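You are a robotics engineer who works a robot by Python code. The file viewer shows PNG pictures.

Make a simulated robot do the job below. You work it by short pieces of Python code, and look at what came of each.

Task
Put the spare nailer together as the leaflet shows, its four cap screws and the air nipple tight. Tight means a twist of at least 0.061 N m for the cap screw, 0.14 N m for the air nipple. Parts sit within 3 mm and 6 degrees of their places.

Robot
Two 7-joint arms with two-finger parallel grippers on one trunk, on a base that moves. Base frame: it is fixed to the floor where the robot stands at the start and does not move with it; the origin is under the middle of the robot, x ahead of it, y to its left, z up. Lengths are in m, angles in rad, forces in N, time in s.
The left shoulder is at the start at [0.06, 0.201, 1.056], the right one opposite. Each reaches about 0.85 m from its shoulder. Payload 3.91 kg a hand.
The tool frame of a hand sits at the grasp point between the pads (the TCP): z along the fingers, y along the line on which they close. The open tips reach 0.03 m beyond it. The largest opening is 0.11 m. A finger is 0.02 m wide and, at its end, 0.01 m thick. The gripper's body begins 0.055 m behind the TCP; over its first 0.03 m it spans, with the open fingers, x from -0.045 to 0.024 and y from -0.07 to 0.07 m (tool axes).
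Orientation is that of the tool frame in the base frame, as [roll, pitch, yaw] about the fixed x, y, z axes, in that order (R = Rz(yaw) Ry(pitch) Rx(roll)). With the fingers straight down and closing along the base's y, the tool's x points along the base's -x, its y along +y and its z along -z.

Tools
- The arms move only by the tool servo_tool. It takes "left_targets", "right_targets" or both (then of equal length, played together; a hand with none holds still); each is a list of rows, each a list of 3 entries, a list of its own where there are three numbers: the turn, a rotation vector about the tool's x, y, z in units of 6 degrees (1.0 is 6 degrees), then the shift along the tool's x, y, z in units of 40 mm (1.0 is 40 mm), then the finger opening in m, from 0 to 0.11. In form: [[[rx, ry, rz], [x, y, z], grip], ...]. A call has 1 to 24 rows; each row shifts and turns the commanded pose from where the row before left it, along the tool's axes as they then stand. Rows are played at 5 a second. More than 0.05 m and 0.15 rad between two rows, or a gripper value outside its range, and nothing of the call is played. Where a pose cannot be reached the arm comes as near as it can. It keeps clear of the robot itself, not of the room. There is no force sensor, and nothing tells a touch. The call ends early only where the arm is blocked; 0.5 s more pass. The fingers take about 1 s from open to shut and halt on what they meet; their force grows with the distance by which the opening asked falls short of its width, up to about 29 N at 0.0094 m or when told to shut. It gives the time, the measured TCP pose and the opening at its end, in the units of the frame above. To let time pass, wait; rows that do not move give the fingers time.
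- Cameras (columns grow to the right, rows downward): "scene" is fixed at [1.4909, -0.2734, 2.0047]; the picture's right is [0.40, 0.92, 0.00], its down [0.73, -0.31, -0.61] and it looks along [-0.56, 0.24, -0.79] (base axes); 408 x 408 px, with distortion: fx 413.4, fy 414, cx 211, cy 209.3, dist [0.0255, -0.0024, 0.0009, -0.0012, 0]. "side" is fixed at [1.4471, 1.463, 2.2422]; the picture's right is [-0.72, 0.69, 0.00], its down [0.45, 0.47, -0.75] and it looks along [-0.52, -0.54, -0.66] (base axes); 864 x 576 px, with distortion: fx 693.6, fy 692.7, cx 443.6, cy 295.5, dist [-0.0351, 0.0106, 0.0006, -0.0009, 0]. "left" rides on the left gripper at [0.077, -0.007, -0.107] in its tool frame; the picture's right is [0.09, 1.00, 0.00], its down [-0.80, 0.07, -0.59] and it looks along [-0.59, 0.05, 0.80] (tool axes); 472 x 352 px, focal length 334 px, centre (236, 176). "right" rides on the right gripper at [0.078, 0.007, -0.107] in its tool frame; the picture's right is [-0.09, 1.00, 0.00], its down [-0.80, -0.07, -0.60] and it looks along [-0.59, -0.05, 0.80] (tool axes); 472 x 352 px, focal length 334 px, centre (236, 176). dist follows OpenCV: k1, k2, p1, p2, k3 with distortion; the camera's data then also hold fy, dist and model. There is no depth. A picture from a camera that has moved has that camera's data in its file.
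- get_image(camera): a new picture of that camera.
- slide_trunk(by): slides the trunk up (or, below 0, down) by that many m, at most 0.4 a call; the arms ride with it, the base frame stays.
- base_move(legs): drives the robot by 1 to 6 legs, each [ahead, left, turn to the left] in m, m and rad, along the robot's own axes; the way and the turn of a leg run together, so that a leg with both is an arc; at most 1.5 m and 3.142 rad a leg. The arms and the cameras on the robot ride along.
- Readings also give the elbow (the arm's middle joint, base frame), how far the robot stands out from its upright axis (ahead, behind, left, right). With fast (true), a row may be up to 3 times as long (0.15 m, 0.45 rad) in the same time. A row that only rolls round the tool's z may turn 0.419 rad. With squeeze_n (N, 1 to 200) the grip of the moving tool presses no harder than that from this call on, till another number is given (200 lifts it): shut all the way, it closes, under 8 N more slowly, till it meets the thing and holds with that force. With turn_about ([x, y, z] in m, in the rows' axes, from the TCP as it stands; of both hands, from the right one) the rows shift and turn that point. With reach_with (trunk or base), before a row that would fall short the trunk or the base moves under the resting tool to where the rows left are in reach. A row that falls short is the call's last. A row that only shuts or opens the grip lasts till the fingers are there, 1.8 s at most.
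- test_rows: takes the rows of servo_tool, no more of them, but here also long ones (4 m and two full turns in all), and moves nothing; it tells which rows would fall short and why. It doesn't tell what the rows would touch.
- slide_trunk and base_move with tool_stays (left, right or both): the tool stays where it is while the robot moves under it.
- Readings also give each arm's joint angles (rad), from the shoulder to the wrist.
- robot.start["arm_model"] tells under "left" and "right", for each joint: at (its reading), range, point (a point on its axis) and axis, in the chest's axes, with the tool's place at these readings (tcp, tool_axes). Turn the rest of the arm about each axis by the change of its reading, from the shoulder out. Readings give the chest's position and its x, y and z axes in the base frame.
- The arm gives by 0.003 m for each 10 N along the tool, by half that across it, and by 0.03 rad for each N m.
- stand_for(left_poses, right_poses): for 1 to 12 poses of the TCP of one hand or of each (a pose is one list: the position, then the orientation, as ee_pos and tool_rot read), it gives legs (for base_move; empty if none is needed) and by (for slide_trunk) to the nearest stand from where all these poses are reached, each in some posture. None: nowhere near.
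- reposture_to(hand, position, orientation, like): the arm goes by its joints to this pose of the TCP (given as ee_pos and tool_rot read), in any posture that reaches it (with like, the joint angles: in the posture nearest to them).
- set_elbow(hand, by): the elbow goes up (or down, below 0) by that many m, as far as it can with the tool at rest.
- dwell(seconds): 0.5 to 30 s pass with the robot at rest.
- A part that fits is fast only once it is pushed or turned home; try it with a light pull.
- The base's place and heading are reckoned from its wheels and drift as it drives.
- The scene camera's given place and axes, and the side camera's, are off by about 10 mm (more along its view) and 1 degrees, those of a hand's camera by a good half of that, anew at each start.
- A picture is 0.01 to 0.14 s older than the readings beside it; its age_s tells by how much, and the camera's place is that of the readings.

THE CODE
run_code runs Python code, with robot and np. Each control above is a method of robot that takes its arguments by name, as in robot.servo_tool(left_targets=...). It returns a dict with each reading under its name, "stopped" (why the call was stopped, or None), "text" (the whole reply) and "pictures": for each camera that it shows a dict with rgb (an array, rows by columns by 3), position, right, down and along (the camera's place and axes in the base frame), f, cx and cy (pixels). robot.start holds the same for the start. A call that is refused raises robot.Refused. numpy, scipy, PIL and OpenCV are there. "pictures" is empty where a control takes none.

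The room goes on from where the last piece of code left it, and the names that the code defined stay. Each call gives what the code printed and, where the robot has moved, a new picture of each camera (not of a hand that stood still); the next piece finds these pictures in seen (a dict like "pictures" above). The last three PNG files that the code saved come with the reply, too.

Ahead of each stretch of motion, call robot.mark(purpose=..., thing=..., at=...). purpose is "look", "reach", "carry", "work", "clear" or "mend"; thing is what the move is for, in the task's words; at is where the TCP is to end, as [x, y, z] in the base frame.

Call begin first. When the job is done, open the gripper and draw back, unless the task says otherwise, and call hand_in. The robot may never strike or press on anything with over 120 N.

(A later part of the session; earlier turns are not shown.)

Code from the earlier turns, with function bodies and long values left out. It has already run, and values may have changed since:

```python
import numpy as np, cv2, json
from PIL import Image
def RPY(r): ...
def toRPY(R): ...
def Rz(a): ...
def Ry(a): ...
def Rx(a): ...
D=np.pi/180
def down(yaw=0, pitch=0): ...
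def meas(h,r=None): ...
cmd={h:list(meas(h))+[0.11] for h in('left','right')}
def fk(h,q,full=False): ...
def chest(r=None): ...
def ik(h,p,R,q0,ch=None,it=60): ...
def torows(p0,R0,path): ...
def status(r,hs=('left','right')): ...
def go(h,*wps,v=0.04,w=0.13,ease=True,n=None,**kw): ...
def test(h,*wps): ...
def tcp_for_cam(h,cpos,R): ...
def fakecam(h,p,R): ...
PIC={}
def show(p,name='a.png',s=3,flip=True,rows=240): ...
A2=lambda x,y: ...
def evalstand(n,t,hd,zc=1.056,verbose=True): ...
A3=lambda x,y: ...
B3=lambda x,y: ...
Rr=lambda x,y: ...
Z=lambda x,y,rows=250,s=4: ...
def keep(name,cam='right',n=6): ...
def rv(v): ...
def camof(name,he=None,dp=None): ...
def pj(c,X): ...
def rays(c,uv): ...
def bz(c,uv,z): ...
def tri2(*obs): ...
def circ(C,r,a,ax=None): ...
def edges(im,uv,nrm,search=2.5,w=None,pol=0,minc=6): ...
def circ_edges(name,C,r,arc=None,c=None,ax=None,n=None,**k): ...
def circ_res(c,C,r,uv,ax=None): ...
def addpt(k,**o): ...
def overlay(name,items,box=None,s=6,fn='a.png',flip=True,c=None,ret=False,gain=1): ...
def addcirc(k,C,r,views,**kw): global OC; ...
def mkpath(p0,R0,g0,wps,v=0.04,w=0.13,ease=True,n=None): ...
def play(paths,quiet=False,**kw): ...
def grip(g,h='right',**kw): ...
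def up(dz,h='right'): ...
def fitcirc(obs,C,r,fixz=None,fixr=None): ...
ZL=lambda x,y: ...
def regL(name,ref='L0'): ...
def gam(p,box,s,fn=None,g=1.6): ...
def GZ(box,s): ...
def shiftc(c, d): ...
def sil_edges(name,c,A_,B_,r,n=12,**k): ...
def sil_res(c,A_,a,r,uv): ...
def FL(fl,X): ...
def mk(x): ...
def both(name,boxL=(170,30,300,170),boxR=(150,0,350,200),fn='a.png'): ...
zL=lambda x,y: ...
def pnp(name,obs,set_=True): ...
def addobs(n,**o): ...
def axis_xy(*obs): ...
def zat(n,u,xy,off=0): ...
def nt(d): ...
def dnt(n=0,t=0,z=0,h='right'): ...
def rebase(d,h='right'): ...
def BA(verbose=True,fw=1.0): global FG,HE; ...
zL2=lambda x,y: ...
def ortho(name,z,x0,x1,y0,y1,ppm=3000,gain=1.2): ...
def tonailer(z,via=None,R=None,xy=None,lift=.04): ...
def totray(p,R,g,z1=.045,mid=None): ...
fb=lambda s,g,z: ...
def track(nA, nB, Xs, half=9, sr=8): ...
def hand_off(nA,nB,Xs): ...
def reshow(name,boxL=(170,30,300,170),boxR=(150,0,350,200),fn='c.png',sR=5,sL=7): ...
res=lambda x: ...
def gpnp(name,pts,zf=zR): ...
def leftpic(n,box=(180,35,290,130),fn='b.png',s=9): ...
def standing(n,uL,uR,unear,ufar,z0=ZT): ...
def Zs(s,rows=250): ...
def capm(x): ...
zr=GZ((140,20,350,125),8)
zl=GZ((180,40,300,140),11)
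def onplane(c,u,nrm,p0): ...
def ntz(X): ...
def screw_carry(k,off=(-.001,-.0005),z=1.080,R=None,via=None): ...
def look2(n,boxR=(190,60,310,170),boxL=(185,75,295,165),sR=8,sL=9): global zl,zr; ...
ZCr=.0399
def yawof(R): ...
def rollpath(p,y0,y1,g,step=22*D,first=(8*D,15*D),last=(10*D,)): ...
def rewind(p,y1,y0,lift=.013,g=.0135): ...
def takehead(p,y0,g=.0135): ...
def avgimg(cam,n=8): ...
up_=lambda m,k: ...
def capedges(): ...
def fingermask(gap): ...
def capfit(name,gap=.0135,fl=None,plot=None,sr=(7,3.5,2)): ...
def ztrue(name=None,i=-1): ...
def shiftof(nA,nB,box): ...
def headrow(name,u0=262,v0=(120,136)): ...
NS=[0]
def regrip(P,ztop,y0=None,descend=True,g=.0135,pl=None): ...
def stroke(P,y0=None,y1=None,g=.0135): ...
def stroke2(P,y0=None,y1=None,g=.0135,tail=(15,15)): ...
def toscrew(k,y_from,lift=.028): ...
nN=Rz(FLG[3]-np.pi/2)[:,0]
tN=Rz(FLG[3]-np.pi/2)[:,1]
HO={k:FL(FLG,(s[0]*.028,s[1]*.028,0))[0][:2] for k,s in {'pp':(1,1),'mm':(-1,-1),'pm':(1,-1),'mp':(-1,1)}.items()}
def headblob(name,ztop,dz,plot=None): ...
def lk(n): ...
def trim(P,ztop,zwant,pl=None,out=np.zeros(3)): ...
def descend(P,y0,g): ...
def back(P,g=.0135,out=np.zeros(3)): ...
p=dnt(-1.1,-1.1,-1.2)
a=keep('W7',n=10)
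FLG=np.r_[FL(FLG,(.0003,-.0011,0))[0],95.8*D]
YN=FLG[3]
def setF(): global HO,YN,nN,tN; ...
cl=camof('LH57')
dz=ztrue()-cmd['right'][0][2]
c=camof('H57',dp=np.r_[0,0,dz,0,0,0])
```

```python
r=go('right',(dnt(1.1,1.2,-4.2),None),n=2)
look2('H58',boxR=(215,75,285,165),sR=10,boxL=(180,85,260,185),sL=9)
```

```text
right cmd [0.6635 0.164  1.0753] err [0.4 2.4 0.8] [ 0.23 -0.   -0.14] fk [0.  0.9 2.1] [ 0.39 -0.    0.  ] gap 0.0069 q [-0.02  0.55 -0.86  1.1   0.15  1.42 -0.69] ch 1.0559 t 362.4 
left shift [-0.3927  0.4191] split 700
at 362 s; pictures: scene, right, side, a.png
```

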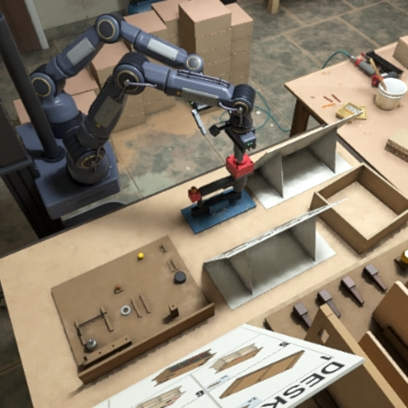

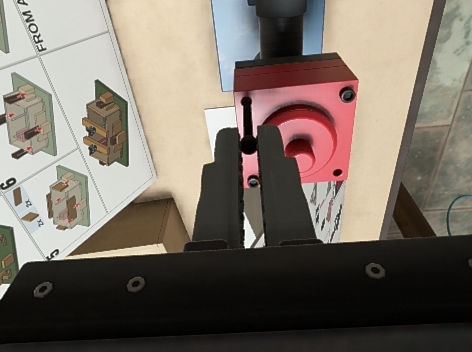

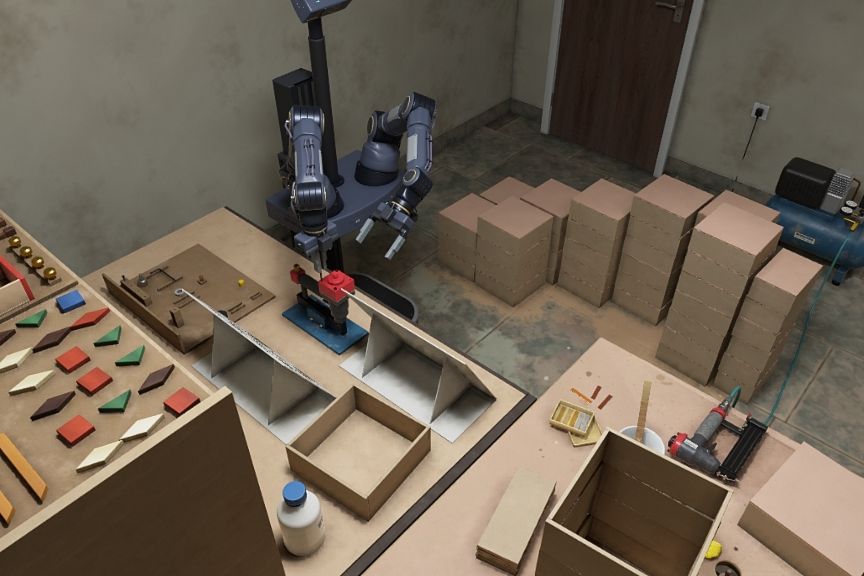

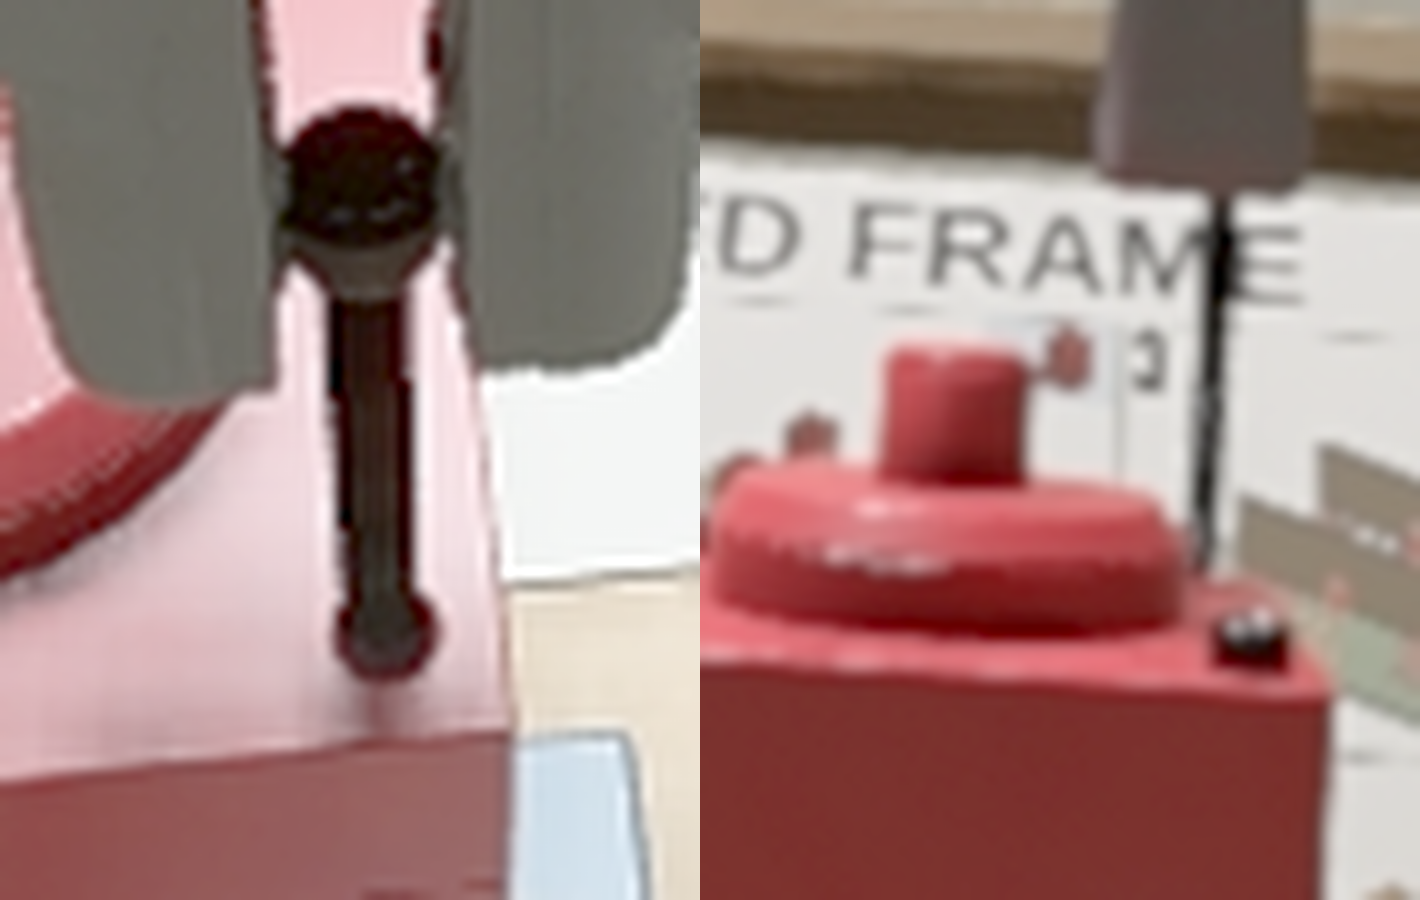

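```python
r=go('right',(dnt(.15,-.5,-.8),None),(dnt(.15,-.5,-8),None),v=[.001,.003])
look2('H59',boxR=(215,75,285,165),sR=10,boxL=(180,85,260,185),sL=9);print(ztrue()-FLG[2]);T,out,Wf=capfit('H59',.007)
```

```text
right cmd [0.6637 0.1635 1.0673] err [0.9 1.4 0.3] [ 0.23 -0.   -0.14] fk [ 0.6 -0.1  1. ] [ 0.26  0.11 -0.01] gap 0.0069 q [-0.02  0.56 -0.86  1.12  0.15  1.4  -0.7 ] ch 1.0559 t 363.7 
left shift [-0.4639  0.411 ] split 700
0.1038487083875157
H59 n 133 inl 127 TCP in nailer frame [ 28.93 -26.96 104.34] yaw 95.89 tilt [-0.6  -0.07]
at 364 s; pictures: scene, right, side, a.png
```

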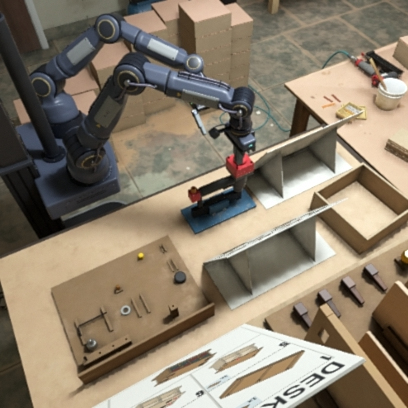

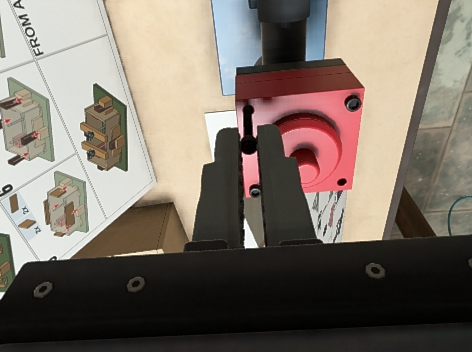

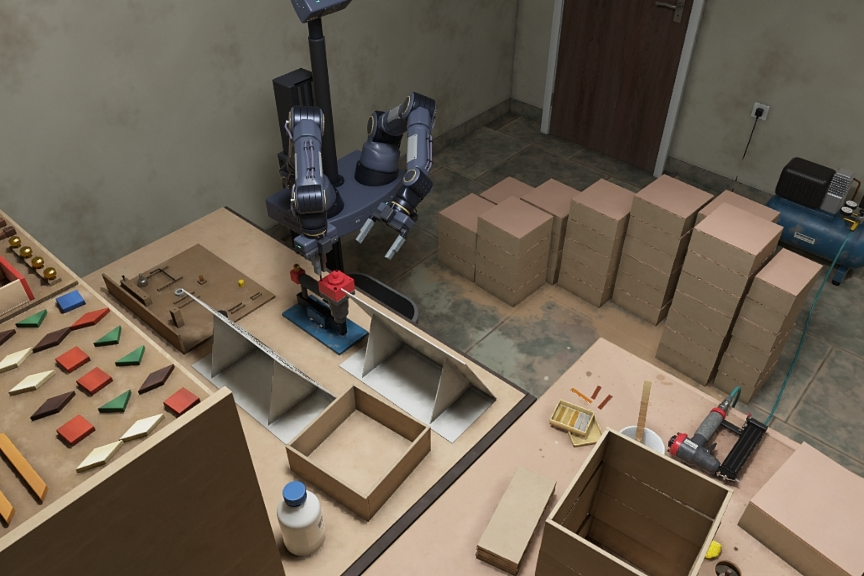

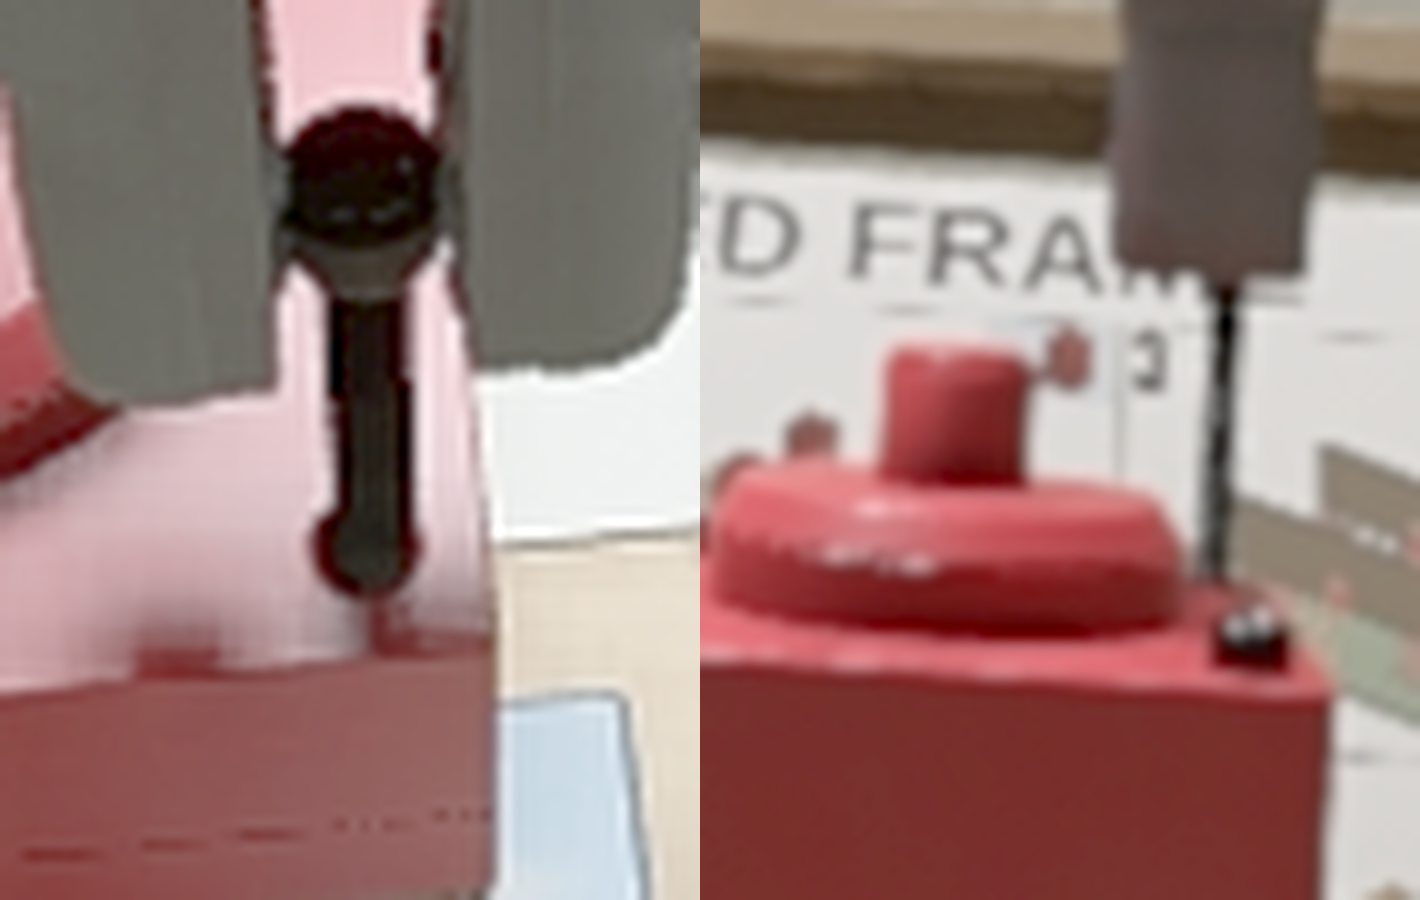

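```python
PS0=229*D;PS1=-119*D
P1=dnt(-.8,-.8,0);P1[2]=1.0345
W=[(P1+[0,0,.004],down(PS0-6*D)),(P1,down(PS0))]
test('right',*W)
r=go('right',*W,w=.14,v=[.004,.002])
look2('H60',boxR=(200,90,300,180),sR=9,boxL=(170,85,230,140),sL=15)
print(ztrue()-FLG[2]);T,out,Wf=capfit('H60',.007);pl=[];headblob('H60',.0478,ztrue()-P1[2],pl)
print(robot.test_rows(right_targets=torows(cmd['right'][0],cmd['right'][1],rollpath(P1,PS0,PS1,0.,step=22.5*D)))['text'])
print('cap',shiftof('LH59','LH60',(262,70,282,110)),'port',shiftof('LH59','LH60',(15,30,55,65)))
```

```text
every row is in reach
right cmd [0.663  0.1626 1.0345] err [-0.3 -0.8  2.4] [-0.36  0.11  0.68] fk [ 1.  -0.2  2.7] [-0.08  0.01  0.61] gap 0.0069 q [ 0.25  0.49 -0.39  1.18 -0.12  1.31 -2.87] ch 1.0568 t 368.1 
left shift [-0.2455  0.4678] split 900
0.07340653634332117
H60 n 118 inl 117 TCP in nailer frame [ 27.49 -28.03  72.12] yaw 95.66 tilt [ 0.36 -0.03]
H60 head-TCP: forward 2.60 left 0.16 mm score 0.24
every row is in reach
cap (array([0.33, 0.11]), 0.997) port (array([ 0.68, -0.09]), 0.988)
at 368 s; pictures: scene, right, side, a.png
```

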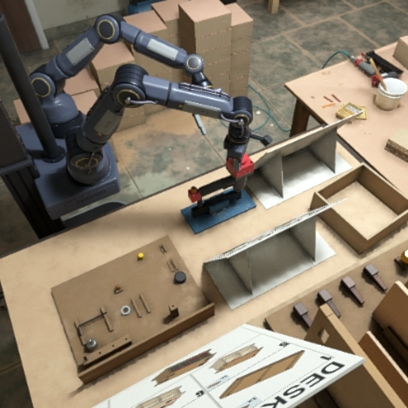

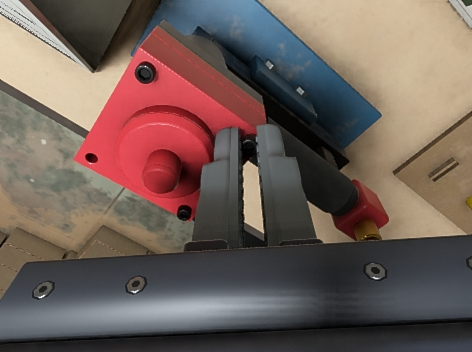

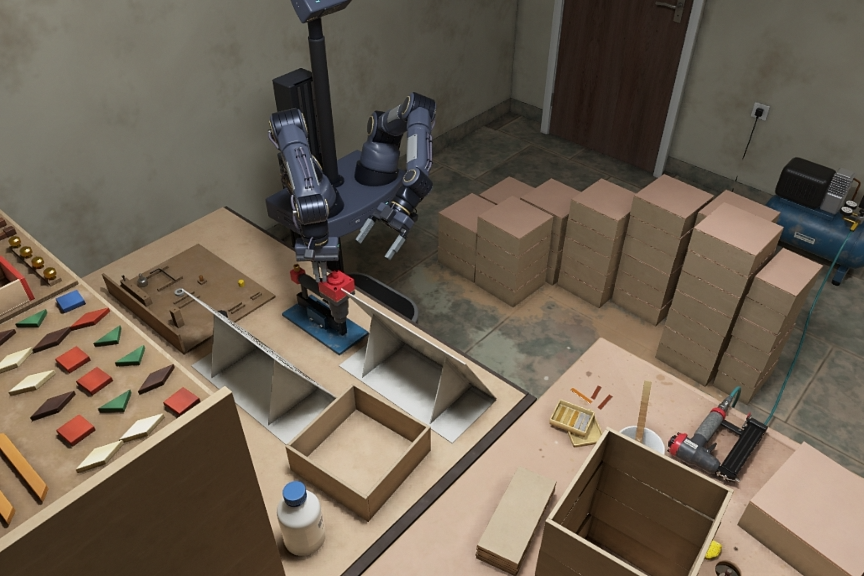

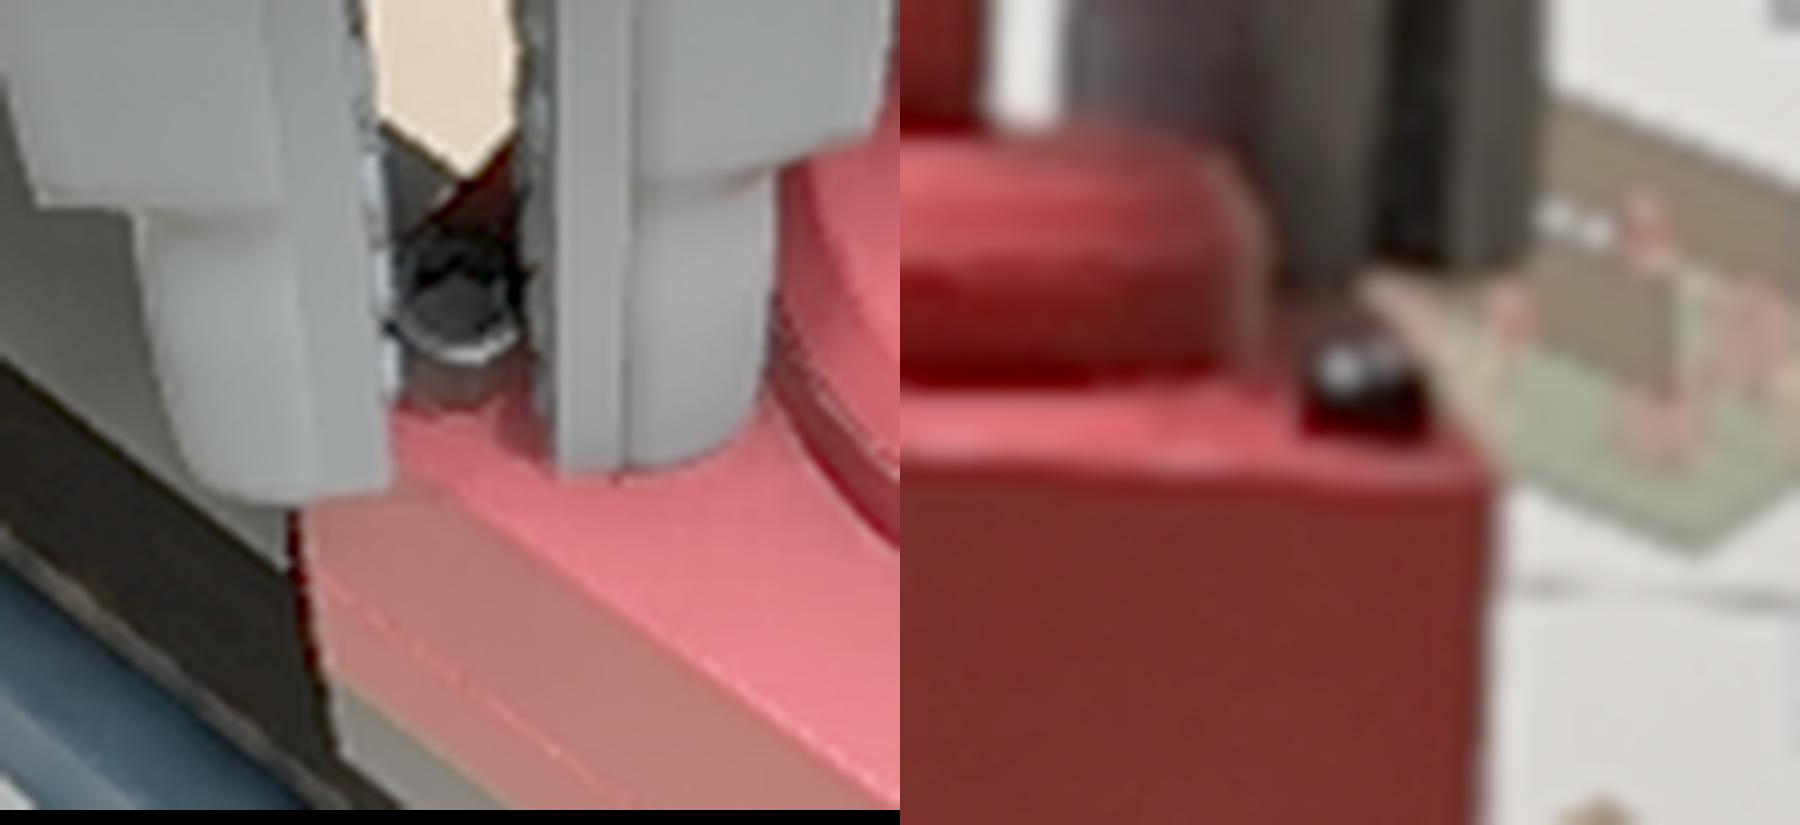

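```python
robot.mark(purpose='work',thing='cap screw',at=list(P1))
P1=dnt(.4,0,0);P1[2]=1.0337
r=play({'right':[(P1,down(PS0),0.),(P1,down(PS0-3*D),0.)]+rollpath(P1,PS0-3*D,PS1,0.,step=22.5*D)})
keep('E9');print('ztrue',ztrue()-FLG[2]);T,out,Wf=capfit('E9',.007)
GN=.0105;OUT=(nN-tN)/2**.5*.0006
def lift_back(P,g,out):
    P0=cmd['right'][0].copy();up=P+out+[0,0,.013]
    pa=[(P0+out,down(PS1),g),(P0+out+[0,0,.0075],down(PS1),g),(up,down(PS1+5*D),g)]+rollpath(up,PS1+5*D,PS0,g,step=23.5*D,first=(16*D,),last=(14*D,))
    return play({'right':pa})
P1[2]=1.0355
r=lift_back(P1,GN,OUT)
look2('H61',boxR=(200,90,300,180),sR=9,boxL=(180,95,230,140),sL=18);pl=[];d,_=headblob('H61',.0472,ztrue()-cmd['right'][0][2],pl);T,out,Wf=capfit('H61',.0105)
print('cap',shiftof('LH59','LH61',(262,70,282,110)),'port',shiftof('LH59','LH61',(15,30,55,65)))
Image.fromarray(np.hstack(pl+[cv2.resize(gam(PIC['E9'],(228,128,269,169),12,g=2),(492,492))])).save('b.png')
```

```text
right cmd [0.6634 0.1627 1.0337] err [-0.9  0.7 -0.2] [-0.2   0.35  0.42] fk [ 0.8 -1.   1. ] [-0.23  0.38  0.39] gap 0.0069 q [-0.18  0.95 -1.62  1.19  0.84  1.52  2.65] ch 1.0555 t 372.2 
ztrue 0.06981531778292482
E9 n 121 inl 107 TCP in nailer frame [ 26.91 -29.67  70.33] yaw 95.81 tilt [-0.17 -0.28]
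right cmd [0.6639 0.1623 1.0485] err [ 0.7  1.  -0.6] [0.14 0.08 0.45] fk [ 1.  -0.8  1.3] [0.04 0.   0.48] gap 0.0109 q [ 0.22  0.48 -0.43  1.16 -0.1   1.34 -2.88] ch 1.0570 t 376.7 
left shift [-0.36    0.5735] split 900
H61 head-TCP: forward 4.48 left 2.33 mm score 0.19
H61 n 126 inl 125 TCP in nailer frame [ 28.69 -27.97  84.49] yaw 95.61 tilt [ 0.08 -0.07]
cap (array([0.48, 0.22]), 0.996) port (array([ 0.13, -0.02]), 0.997)
at 377 s; pictures: scene, right, side, a.png, b.png
```

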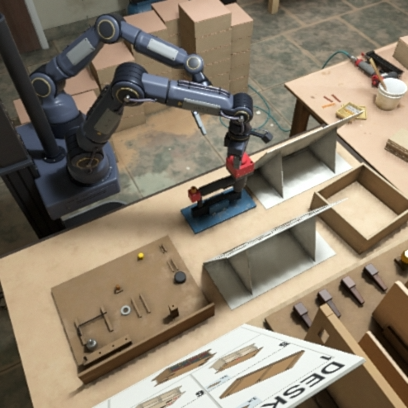

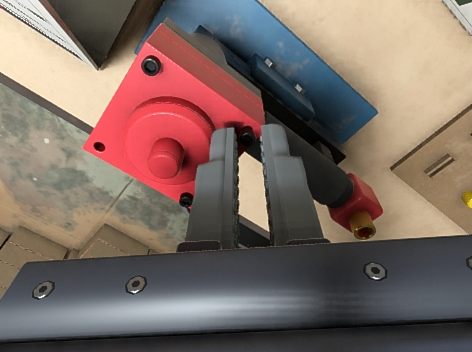

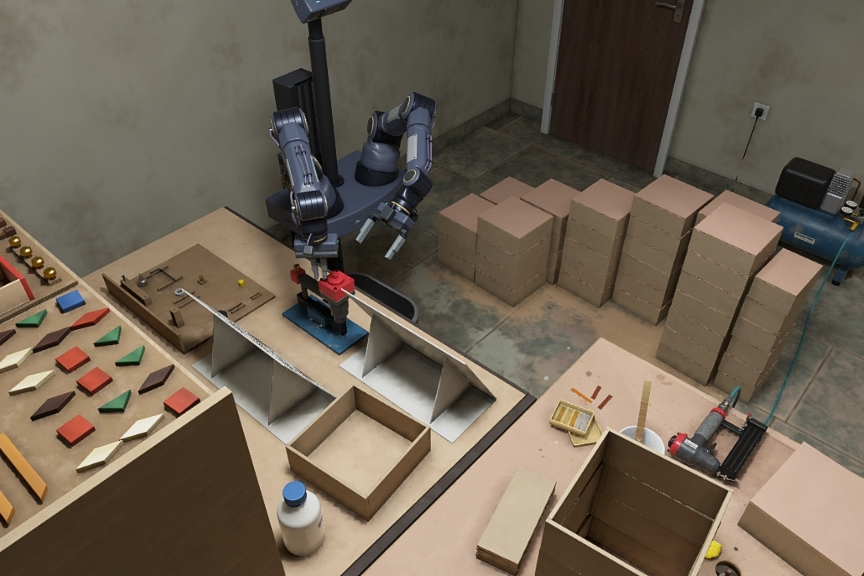

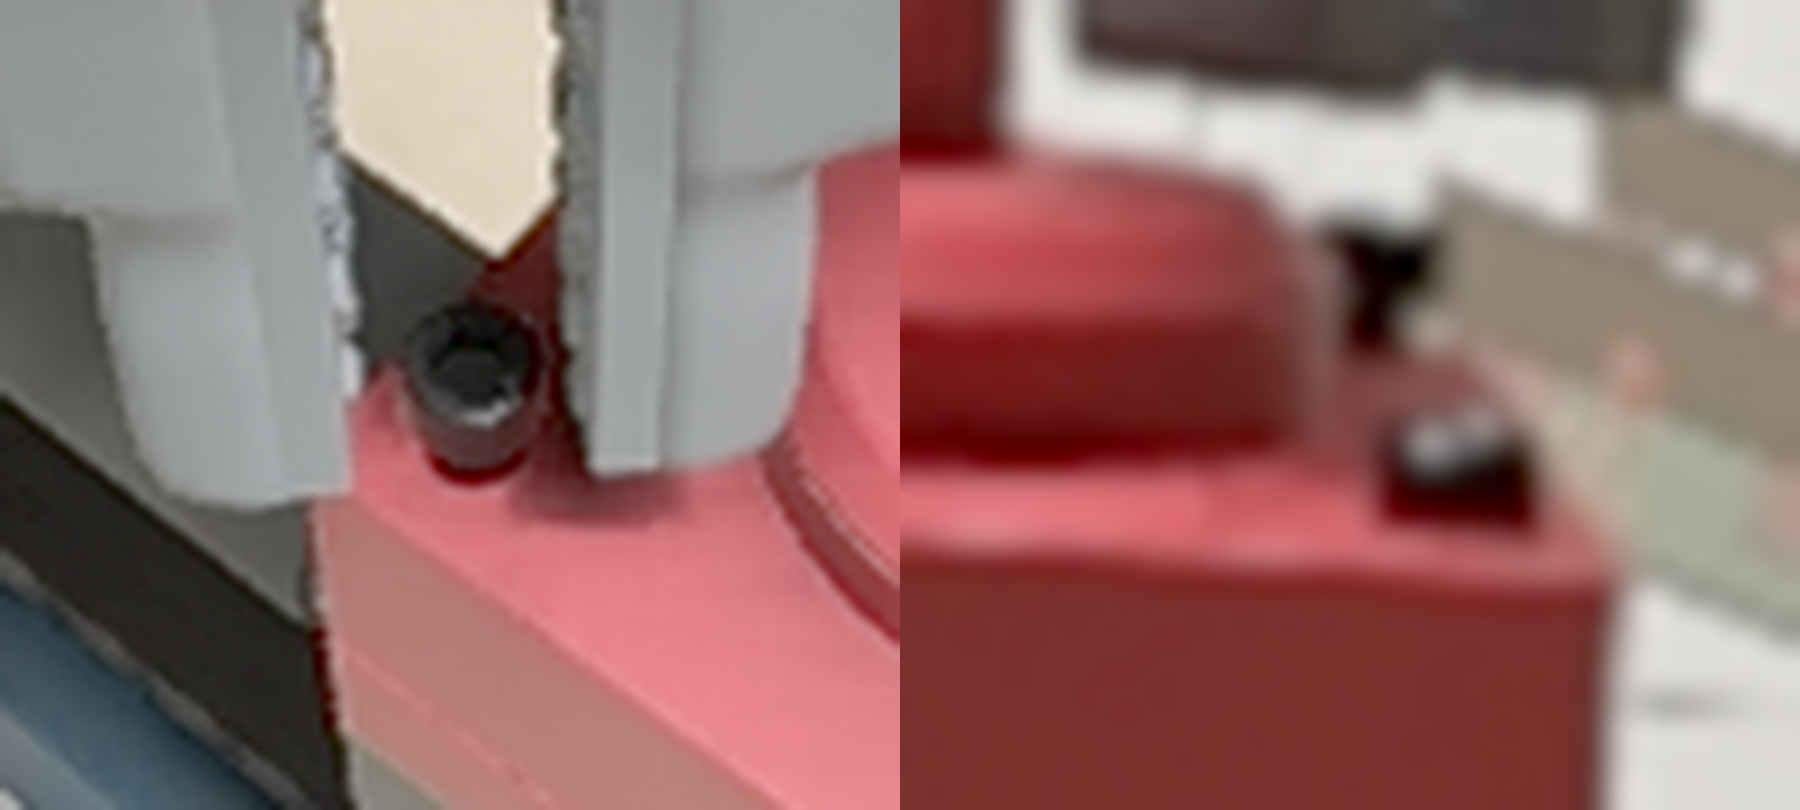

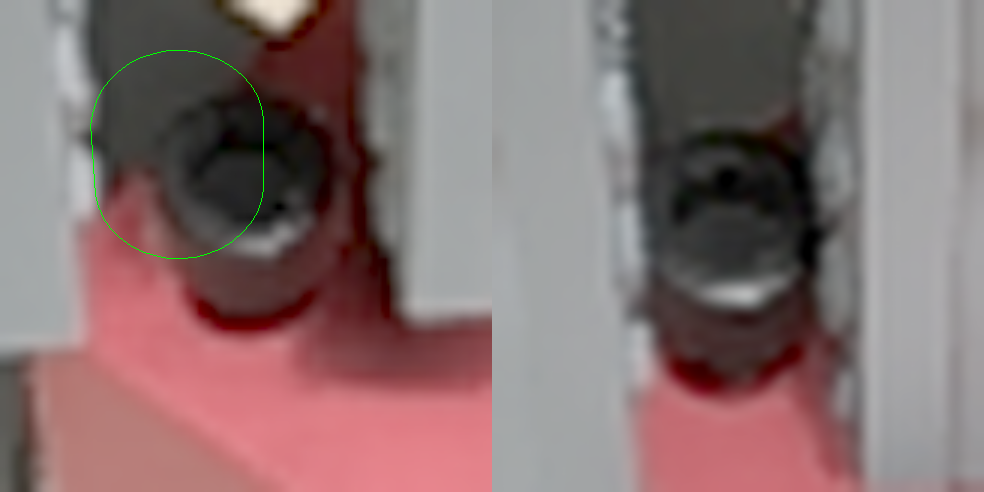

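```python
cl=camof('LH61');print('head top L',ntz(onplane(cl,zl(1378,218),nN,FLG[:3]+.028*nN)))
def headcap(name,ztop,dz,plot=None,gap=.0105):
    T,out,Wf=capfit(name,gap);c0=camof(name,dp=np.zeros(6));u=pj(c0,Wf(np.array([[*SXY,ztop]])))[0]
    c=camof(name,dp=np.r_[0,0,dz,0,0,0]);p,R=PIC[name]['cmd'][:2];d=bz(c,u,FLG[2]+ztop)-p;d[2]=0
    if plot is not None:
        x0,y0=int(u[0])-20,int(u[1])-20;big=cv2.resize((255*(PIC[name]['rgb'][y0:y0+41,x0:x0+41]/255)**.5).astype(np.uint8),None,fx=12,fy=12,interpolation=cv2.INTER_CUBIC)
        a=np.linspace(0,2*np.pi,40);q=pj(c0,Wf(np.c_[SXY[0]+.0036*np.cos(a),SXY[1]+.0036*np.sin(a),np.full(40,ztop)]))
        cv2.polylines(big,[np.int32((q-[x0,y0]+.5)*12)],True,(0,255,0),1);plot.append(big[::-1,::-1])
    print(name,'head-TCP: forward %.2f left %.2f mm'%(-d@R[:,0]*1e3,d@R[:,1]*1e3))
    return d,1.
SXY=(.028,-.028);pl=[]
d,_=headcap('H61',.0472,ztrue()-cmd['right'][0][2],pl);headcap('H60',.0478,.0025,pl,.007);headcap('E9',.0472,-.0003,pl,.007)
Image.fromarray(np.hstack(pl)).save('b.png')
```

```text
head top L [ 28.   -27.52  47.76]
H61 n 126 inl 125 TCP in nailer frame [ 28.69 -27.97  84.49] yaw 95.61 tilt [ 0.08 -0.07]
H61 head-TCP: forward 0.92 left -0.47 mm
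H60 n 118 inl 117 TCP in nailer frame [ 27.49 -28.03  72.12] yaw 95.66 tilt [ 0.36 -0.03]
H60 head-TCP: forward 0.27 left 0.20 mm
E9 n 121 inl 107 TCP in nailer frame [ 26.91 -29.67  70.33] yaw 95.81 tilt [-0.17 -0.28]
E9 head-TCP: forward -2.31 left 0.09 mm
at 377 s; pictures: b.png
```

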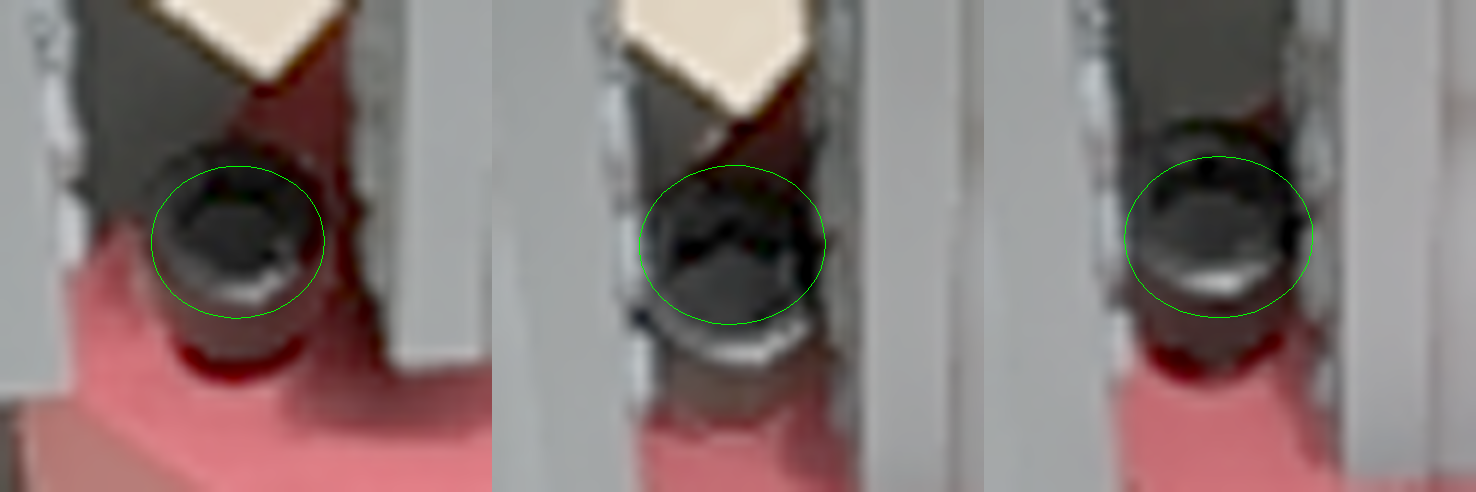

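```python
SXY=(.0277,-.0283)
def trim2(ztop,zwant,pl=None,finder=None):
    NS[0]+=1;n='R%d'%NS[0];keep(n,n=4);zt=ztrue();d,sc_=(finder or headcap)(n,ztop,zt-cmd['right'][0][2],pl);print('  ztrue %.1f'%((zt-FLG[2])*1e3))
    assert np.linalg.norm(d)<.003 and zt-FLG[2]<ztop+.0302-.0015
    P=cmd['right'][0].copy()
    if np.linalg.norm(d)>.0004: P=P+.85*d
    ez=FLG[2]+zwant-zt
    if abs(ez)>.0007: P[2]+=np.clip(.8*ez,-.0012,.0012)
    return P
d,_=headcap('H61',.048,ztrue()-cmd['right'][0][2]);pl=[]
P1=cmd['right'][0]+.85*d;P1[2]=1.036
play({'right':descend(P1+OUT*.6,PS0,GN)},quiet=True)
P1=trim2(.048,.0732,pl);r=stroke(P1,g=GN)
r=lift_back(P1,GN,OUT)
look2('H62',boxR=(200,90,300,180),sR=9,boxL=(180,95,230,140),sL=18);d,_=headcap('H62',.0473,ztrue()-cmd['right'][0][2],pl)
print('cap',shiftof('LH61','LH62',(262,70,282,110)),'port',shiftof('LH61','LH62',(15,30,55,65)),'head',shiftof('LH61','LH62',(200,124,206,132)))
Image.fromarray(np.hstack(pl)).save('b.png')
Image.fromarray(np.hstack([gam(PIC[n_],(190,105,220,135),25) for n_ in('LH61','LH62')])).save('c.png')
```

```text
H61 n 126 inl 125 TCP in nailer frame [ 28.69 -27.97  84.49] yaw 95.61 tilt [ 0.08 -0.07]
H61 head-TCP: forward 1.35 left -0.46 mm
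R9 n 117 inl 116 TCP in nailer frame [ 28.17 -27.61  73.09] yaw 95.74 tilt [ 0.13 -0.06]
R9 head-TCP: forward 1.51 left 0.13 mm
  ztrue 74.3
right cmd [0.6623 0.1604 1.0351] err [1.5 2.6 0.5] [ 0.24 -0.03 -0.04] fk [ 1.  -0.2  1.9] [ 0.26 -0.04 -0.02] gap 0.0071 q [-0.2   0.96 -1.66  1.2   0.87  1.52  2.64] ch 1.0573 t 382.3 
right cmd [0.6628 0.1601 1.0481] err [1.5 2.5 0.9] [-0.03  0.14  0.39] fk [0.9 1.  1.4] [0.04 0.08 0.46] gap 0.011 q [ 0.21  0.48 -0.43  1.17 -0.1   1.34 -2.88] ch 1.0572 t 386.6 
left shift [-0.3748  0.5275] split 900
H62 n 128 inl 126 TCP in nailer frame [ 27.45 -28.89  84.61] yaw 95.71 tilt [ 0.21 -0.16]
H62 head-TCP: forward -0.11 left -0.30 mm
cap (array([0.03, 0.01]), 0.999) port (array([ 0.26, -0.11]), 0.991) head (array([ 0.29, -0.83]), 0.997)
at 387 s; pictures: scene, side, a.png, b.png, c.png
```

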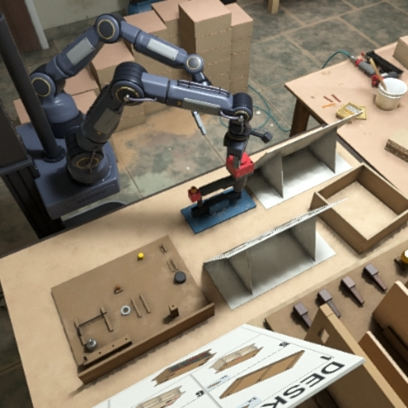

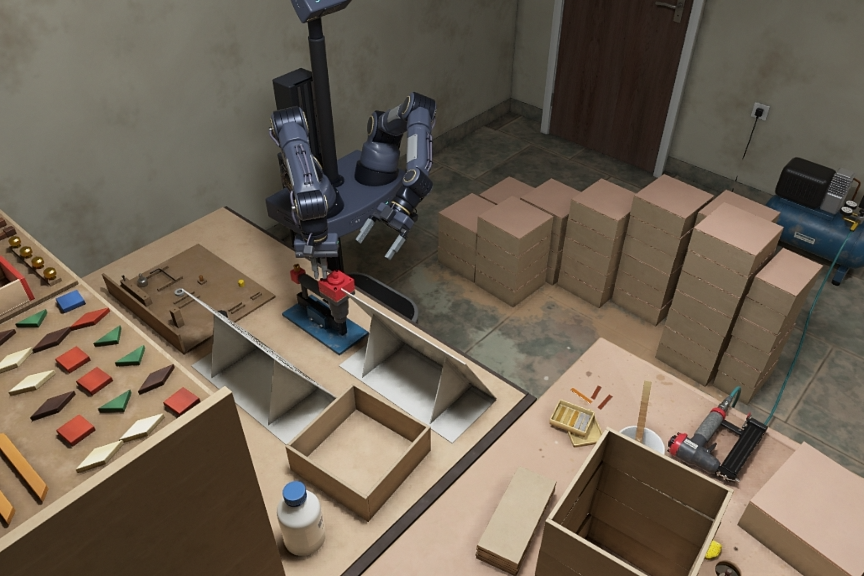

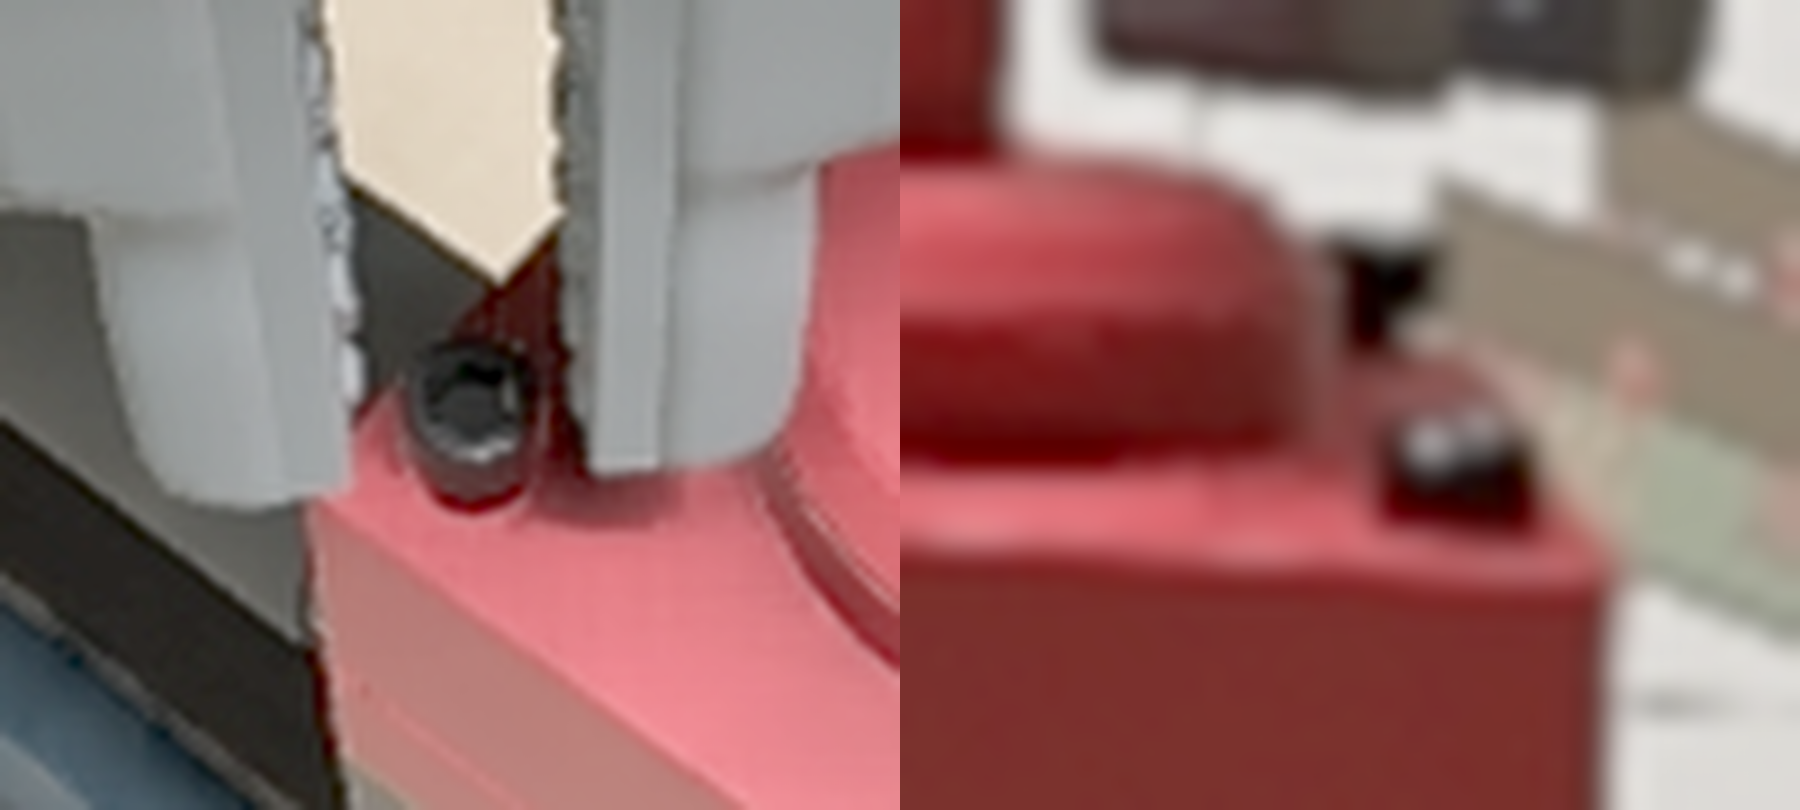

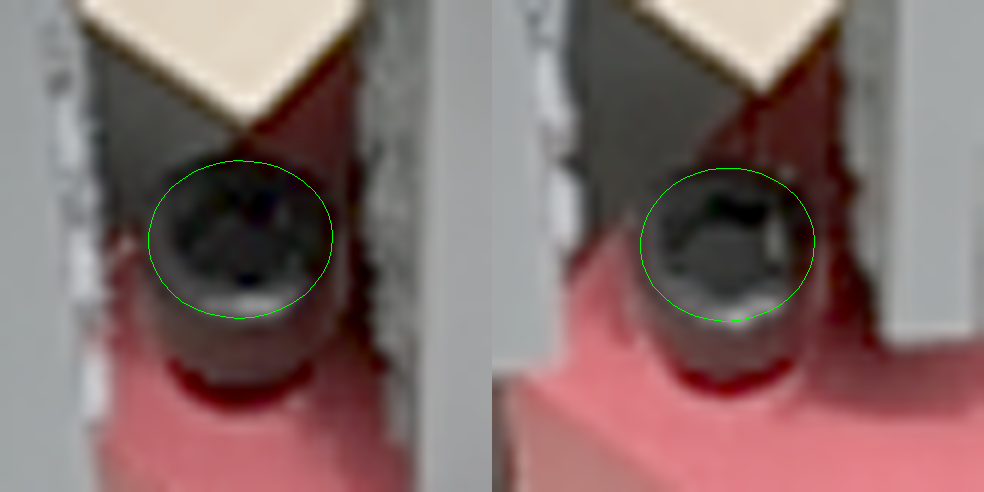

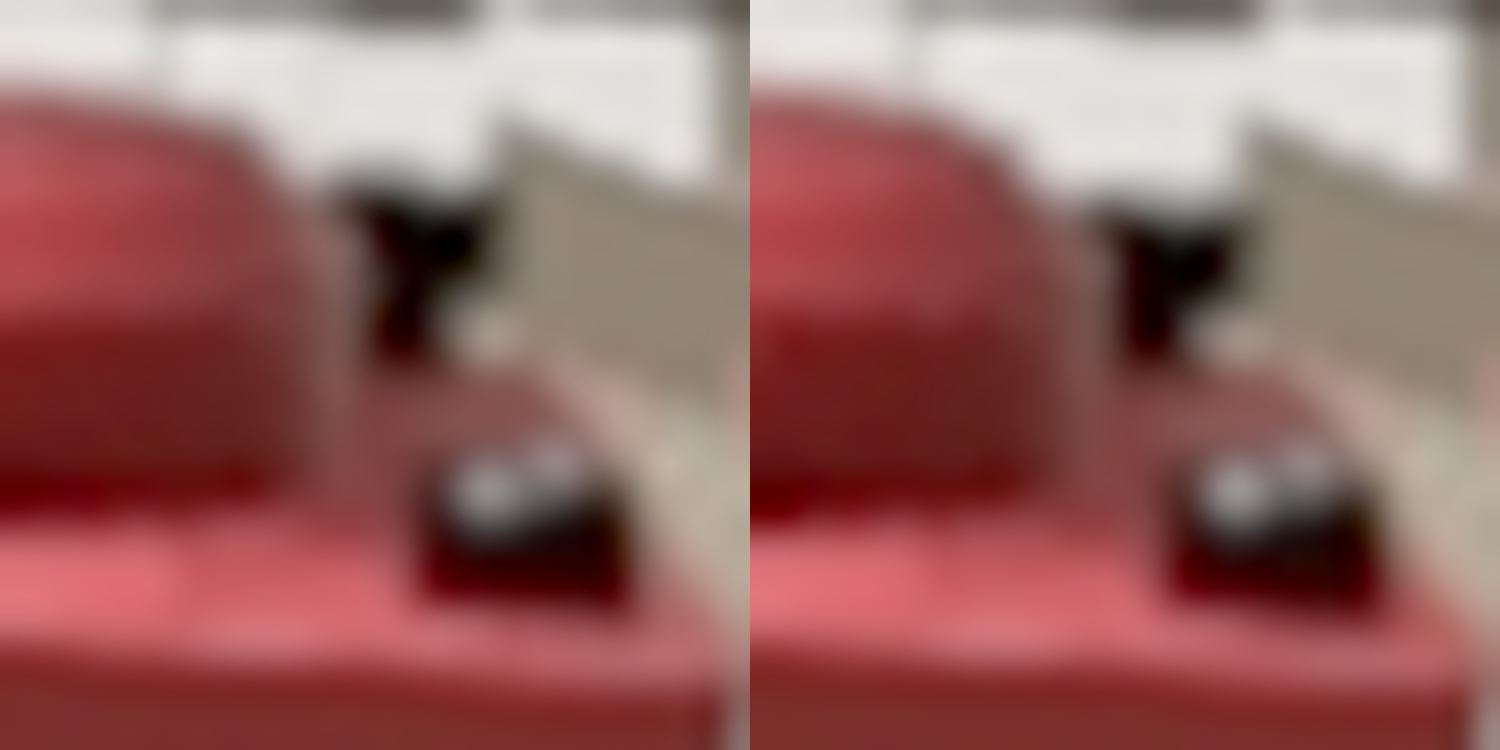

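```python
def cycle(ztop,zwant,pl,last=False):
    global P1
    NS[0]+=1;n='U%d'%NS[0];keep(n,n=4);d,_=headcap(n,ztop,ztrue()-cmd['right'][0][2])
    assert np.linalg.norm(d)<.004
    z=P1[2];P1=cmd['right'][0]+.85*d;P1[2]=z
    play({'right':descend(P1+OUT*.6,PS0,GN)},quiet=True)
    P1=trim2(ztop,zwant,pl)
    if last: return stroke2(P1,g=GN)
    stroke(P1,g=GN);lift_back(P1,GN,OUT)
pl=[]
for zt_,zw in ((.0473,.0728),(.0466,.0724),(.0459,.072)): cycle(zt_,zw,pl)
look2('H63',boxR=(200,90,300,180),sR=9,boxL=(180,95,230,140),sL=18);d,_=headcap('H63',.0452,ztrue()-cmd['right'][0][2],pl)
print('cap',shiftof('LH61','LH63',(262,70,282,110)),'port',shiftof('LH61','LH63',(15,30,55,65)))
cl=camof('LH63')
Image.fromarray(np.hstack(pl)).save('b.png')
```

```text
U10 n 128 inl 126 TCP in nailer frame [ 27.45 -28.89  84.61] yaw 95.71 tilt [ 0.21 -0.16]
U10 head-TCP: forward -0.11 left -0.30 mm
R11 n 118 inl 116 TCP in nailer frame [ 27.98 -29.39  71.26] yaw 95.72 tilt [ 0.37 -0.3 ]
R11 head-TCP: forward -0.13 left -1.02 mm
  ztrue 72.3
right cmd [0.6624 0.1607 1.0351] err [-0.1  1.6  0.7] [ 0.32 -0.14  0.02] fk [ 0.6 -0.7  2.5] [ 0.4  -0.06  0.04] gap 0.0068 q [-0.2   0.97 -1.67  1.21  0.88  1.53  2.64] ch 1.0557 t 392.3 
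right cmd [0.6628 0.1603 1.0481] err [1.4 1.8 1. ] [-0.06 -0.07  0.27] fk [0.7 0.1 3.1] [ 0.05 -0.15  0.32] gap 0.0111 q [ 0.19  0.48 -0.47  1.17 -0.09  1.34 -2.88] ch 1.0556 t 396.8 
U12 n 130 inl 126 TCP in nailer frame [ 27.07 -29.52  84.52] yaw 95.77 tilt [0.01 0.04]
U12 head-TCP: forward -0.51 left -0.52 mm
R13 n 117 inl 114 TCP in nailer frame [ 27.14 -28.88  71.42] yaw 95.86 tilt [0.14 0.05]
R13 head-TCP: forward -0.17 left -0.13 mm
  ztrue 72.5
right cmd [0.663  0.1607 1.0351] err [-0.9  1.   0.2] [0.15 0.15 0.13] fk [-0.8 -0.2  1.8] [0.26 0.02 0.33] gap 0.0072 q [-0.2   0.98 -1.68  1.2   0.89  1.54  2.63] ch 1.0561 t 402.5 
right cmd [0.6635 0.1604 1.0481] err [ 1.2  1.7 -0. ] [ 0.02 -0.06  0.5 ] fk [ 0.1 -0.1  2.1] [ 0.14 -0.11  0.57] gap 0.0112 q [ 0.19  0.48 -0.47  1.18 -0.08  1.33 -2.89] ch 1.0558 t 406.9 
U14 n 129 inl 122 TCP in nailer frame [ 27.94 -29.81  84.06] yaw 95.51 tilt [-0.02  0.02]
U14 head-TCP: forward -0.34 left -1.29 mm
R15 n 117 inl 116 TCP in nailer frame [ 27.57 -28.86  71.45] yaw 95.67 tilt [ 0.08 -0.01]
R15 head-TCP: forward 0.26 left -0.37 mm
  ztrue 72.7
right cmd [0.6628 0.1611 1.0345] err [-0.5  0.3  0.2] [0.14 0.02 0.13] fk [ 0.4 -0.6  1.4] [0.1  0.03 0.19] gap 0.0072 q [-0.19  0.99 -1.68  1.2   0.9   1.54  2.63] ch 1.0561 t 412.4 
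right cmd [0.6632 0.1607 1.0475] err [ 1.5  2.9 -0.4] [0.17 0.2  0.39] fk [0.6 1.1 1.5] [0.2  0.08 0.46] gap 0.0098 q [ 0.18  0.49 -0.49  1.17 -0.06  1.33 -2.9 ] ch 1.0560 t 416.9 
left shift [-0.5665  0.4344] split 900
H63 n 127 inl 126 TCP in nailer frame [ 27.7  -28.24  83.4 ] yaw 95.53 tilt [-0.02 -0.15]
H63 head-TCP: forward 0.34 left 0.11 mm
cap (array([0.03, 0.03]), 0.999) port (array([ 0.25, -0.16]), 0.992)
at 417 s; pictures: scene, side, a.png, b.png
```

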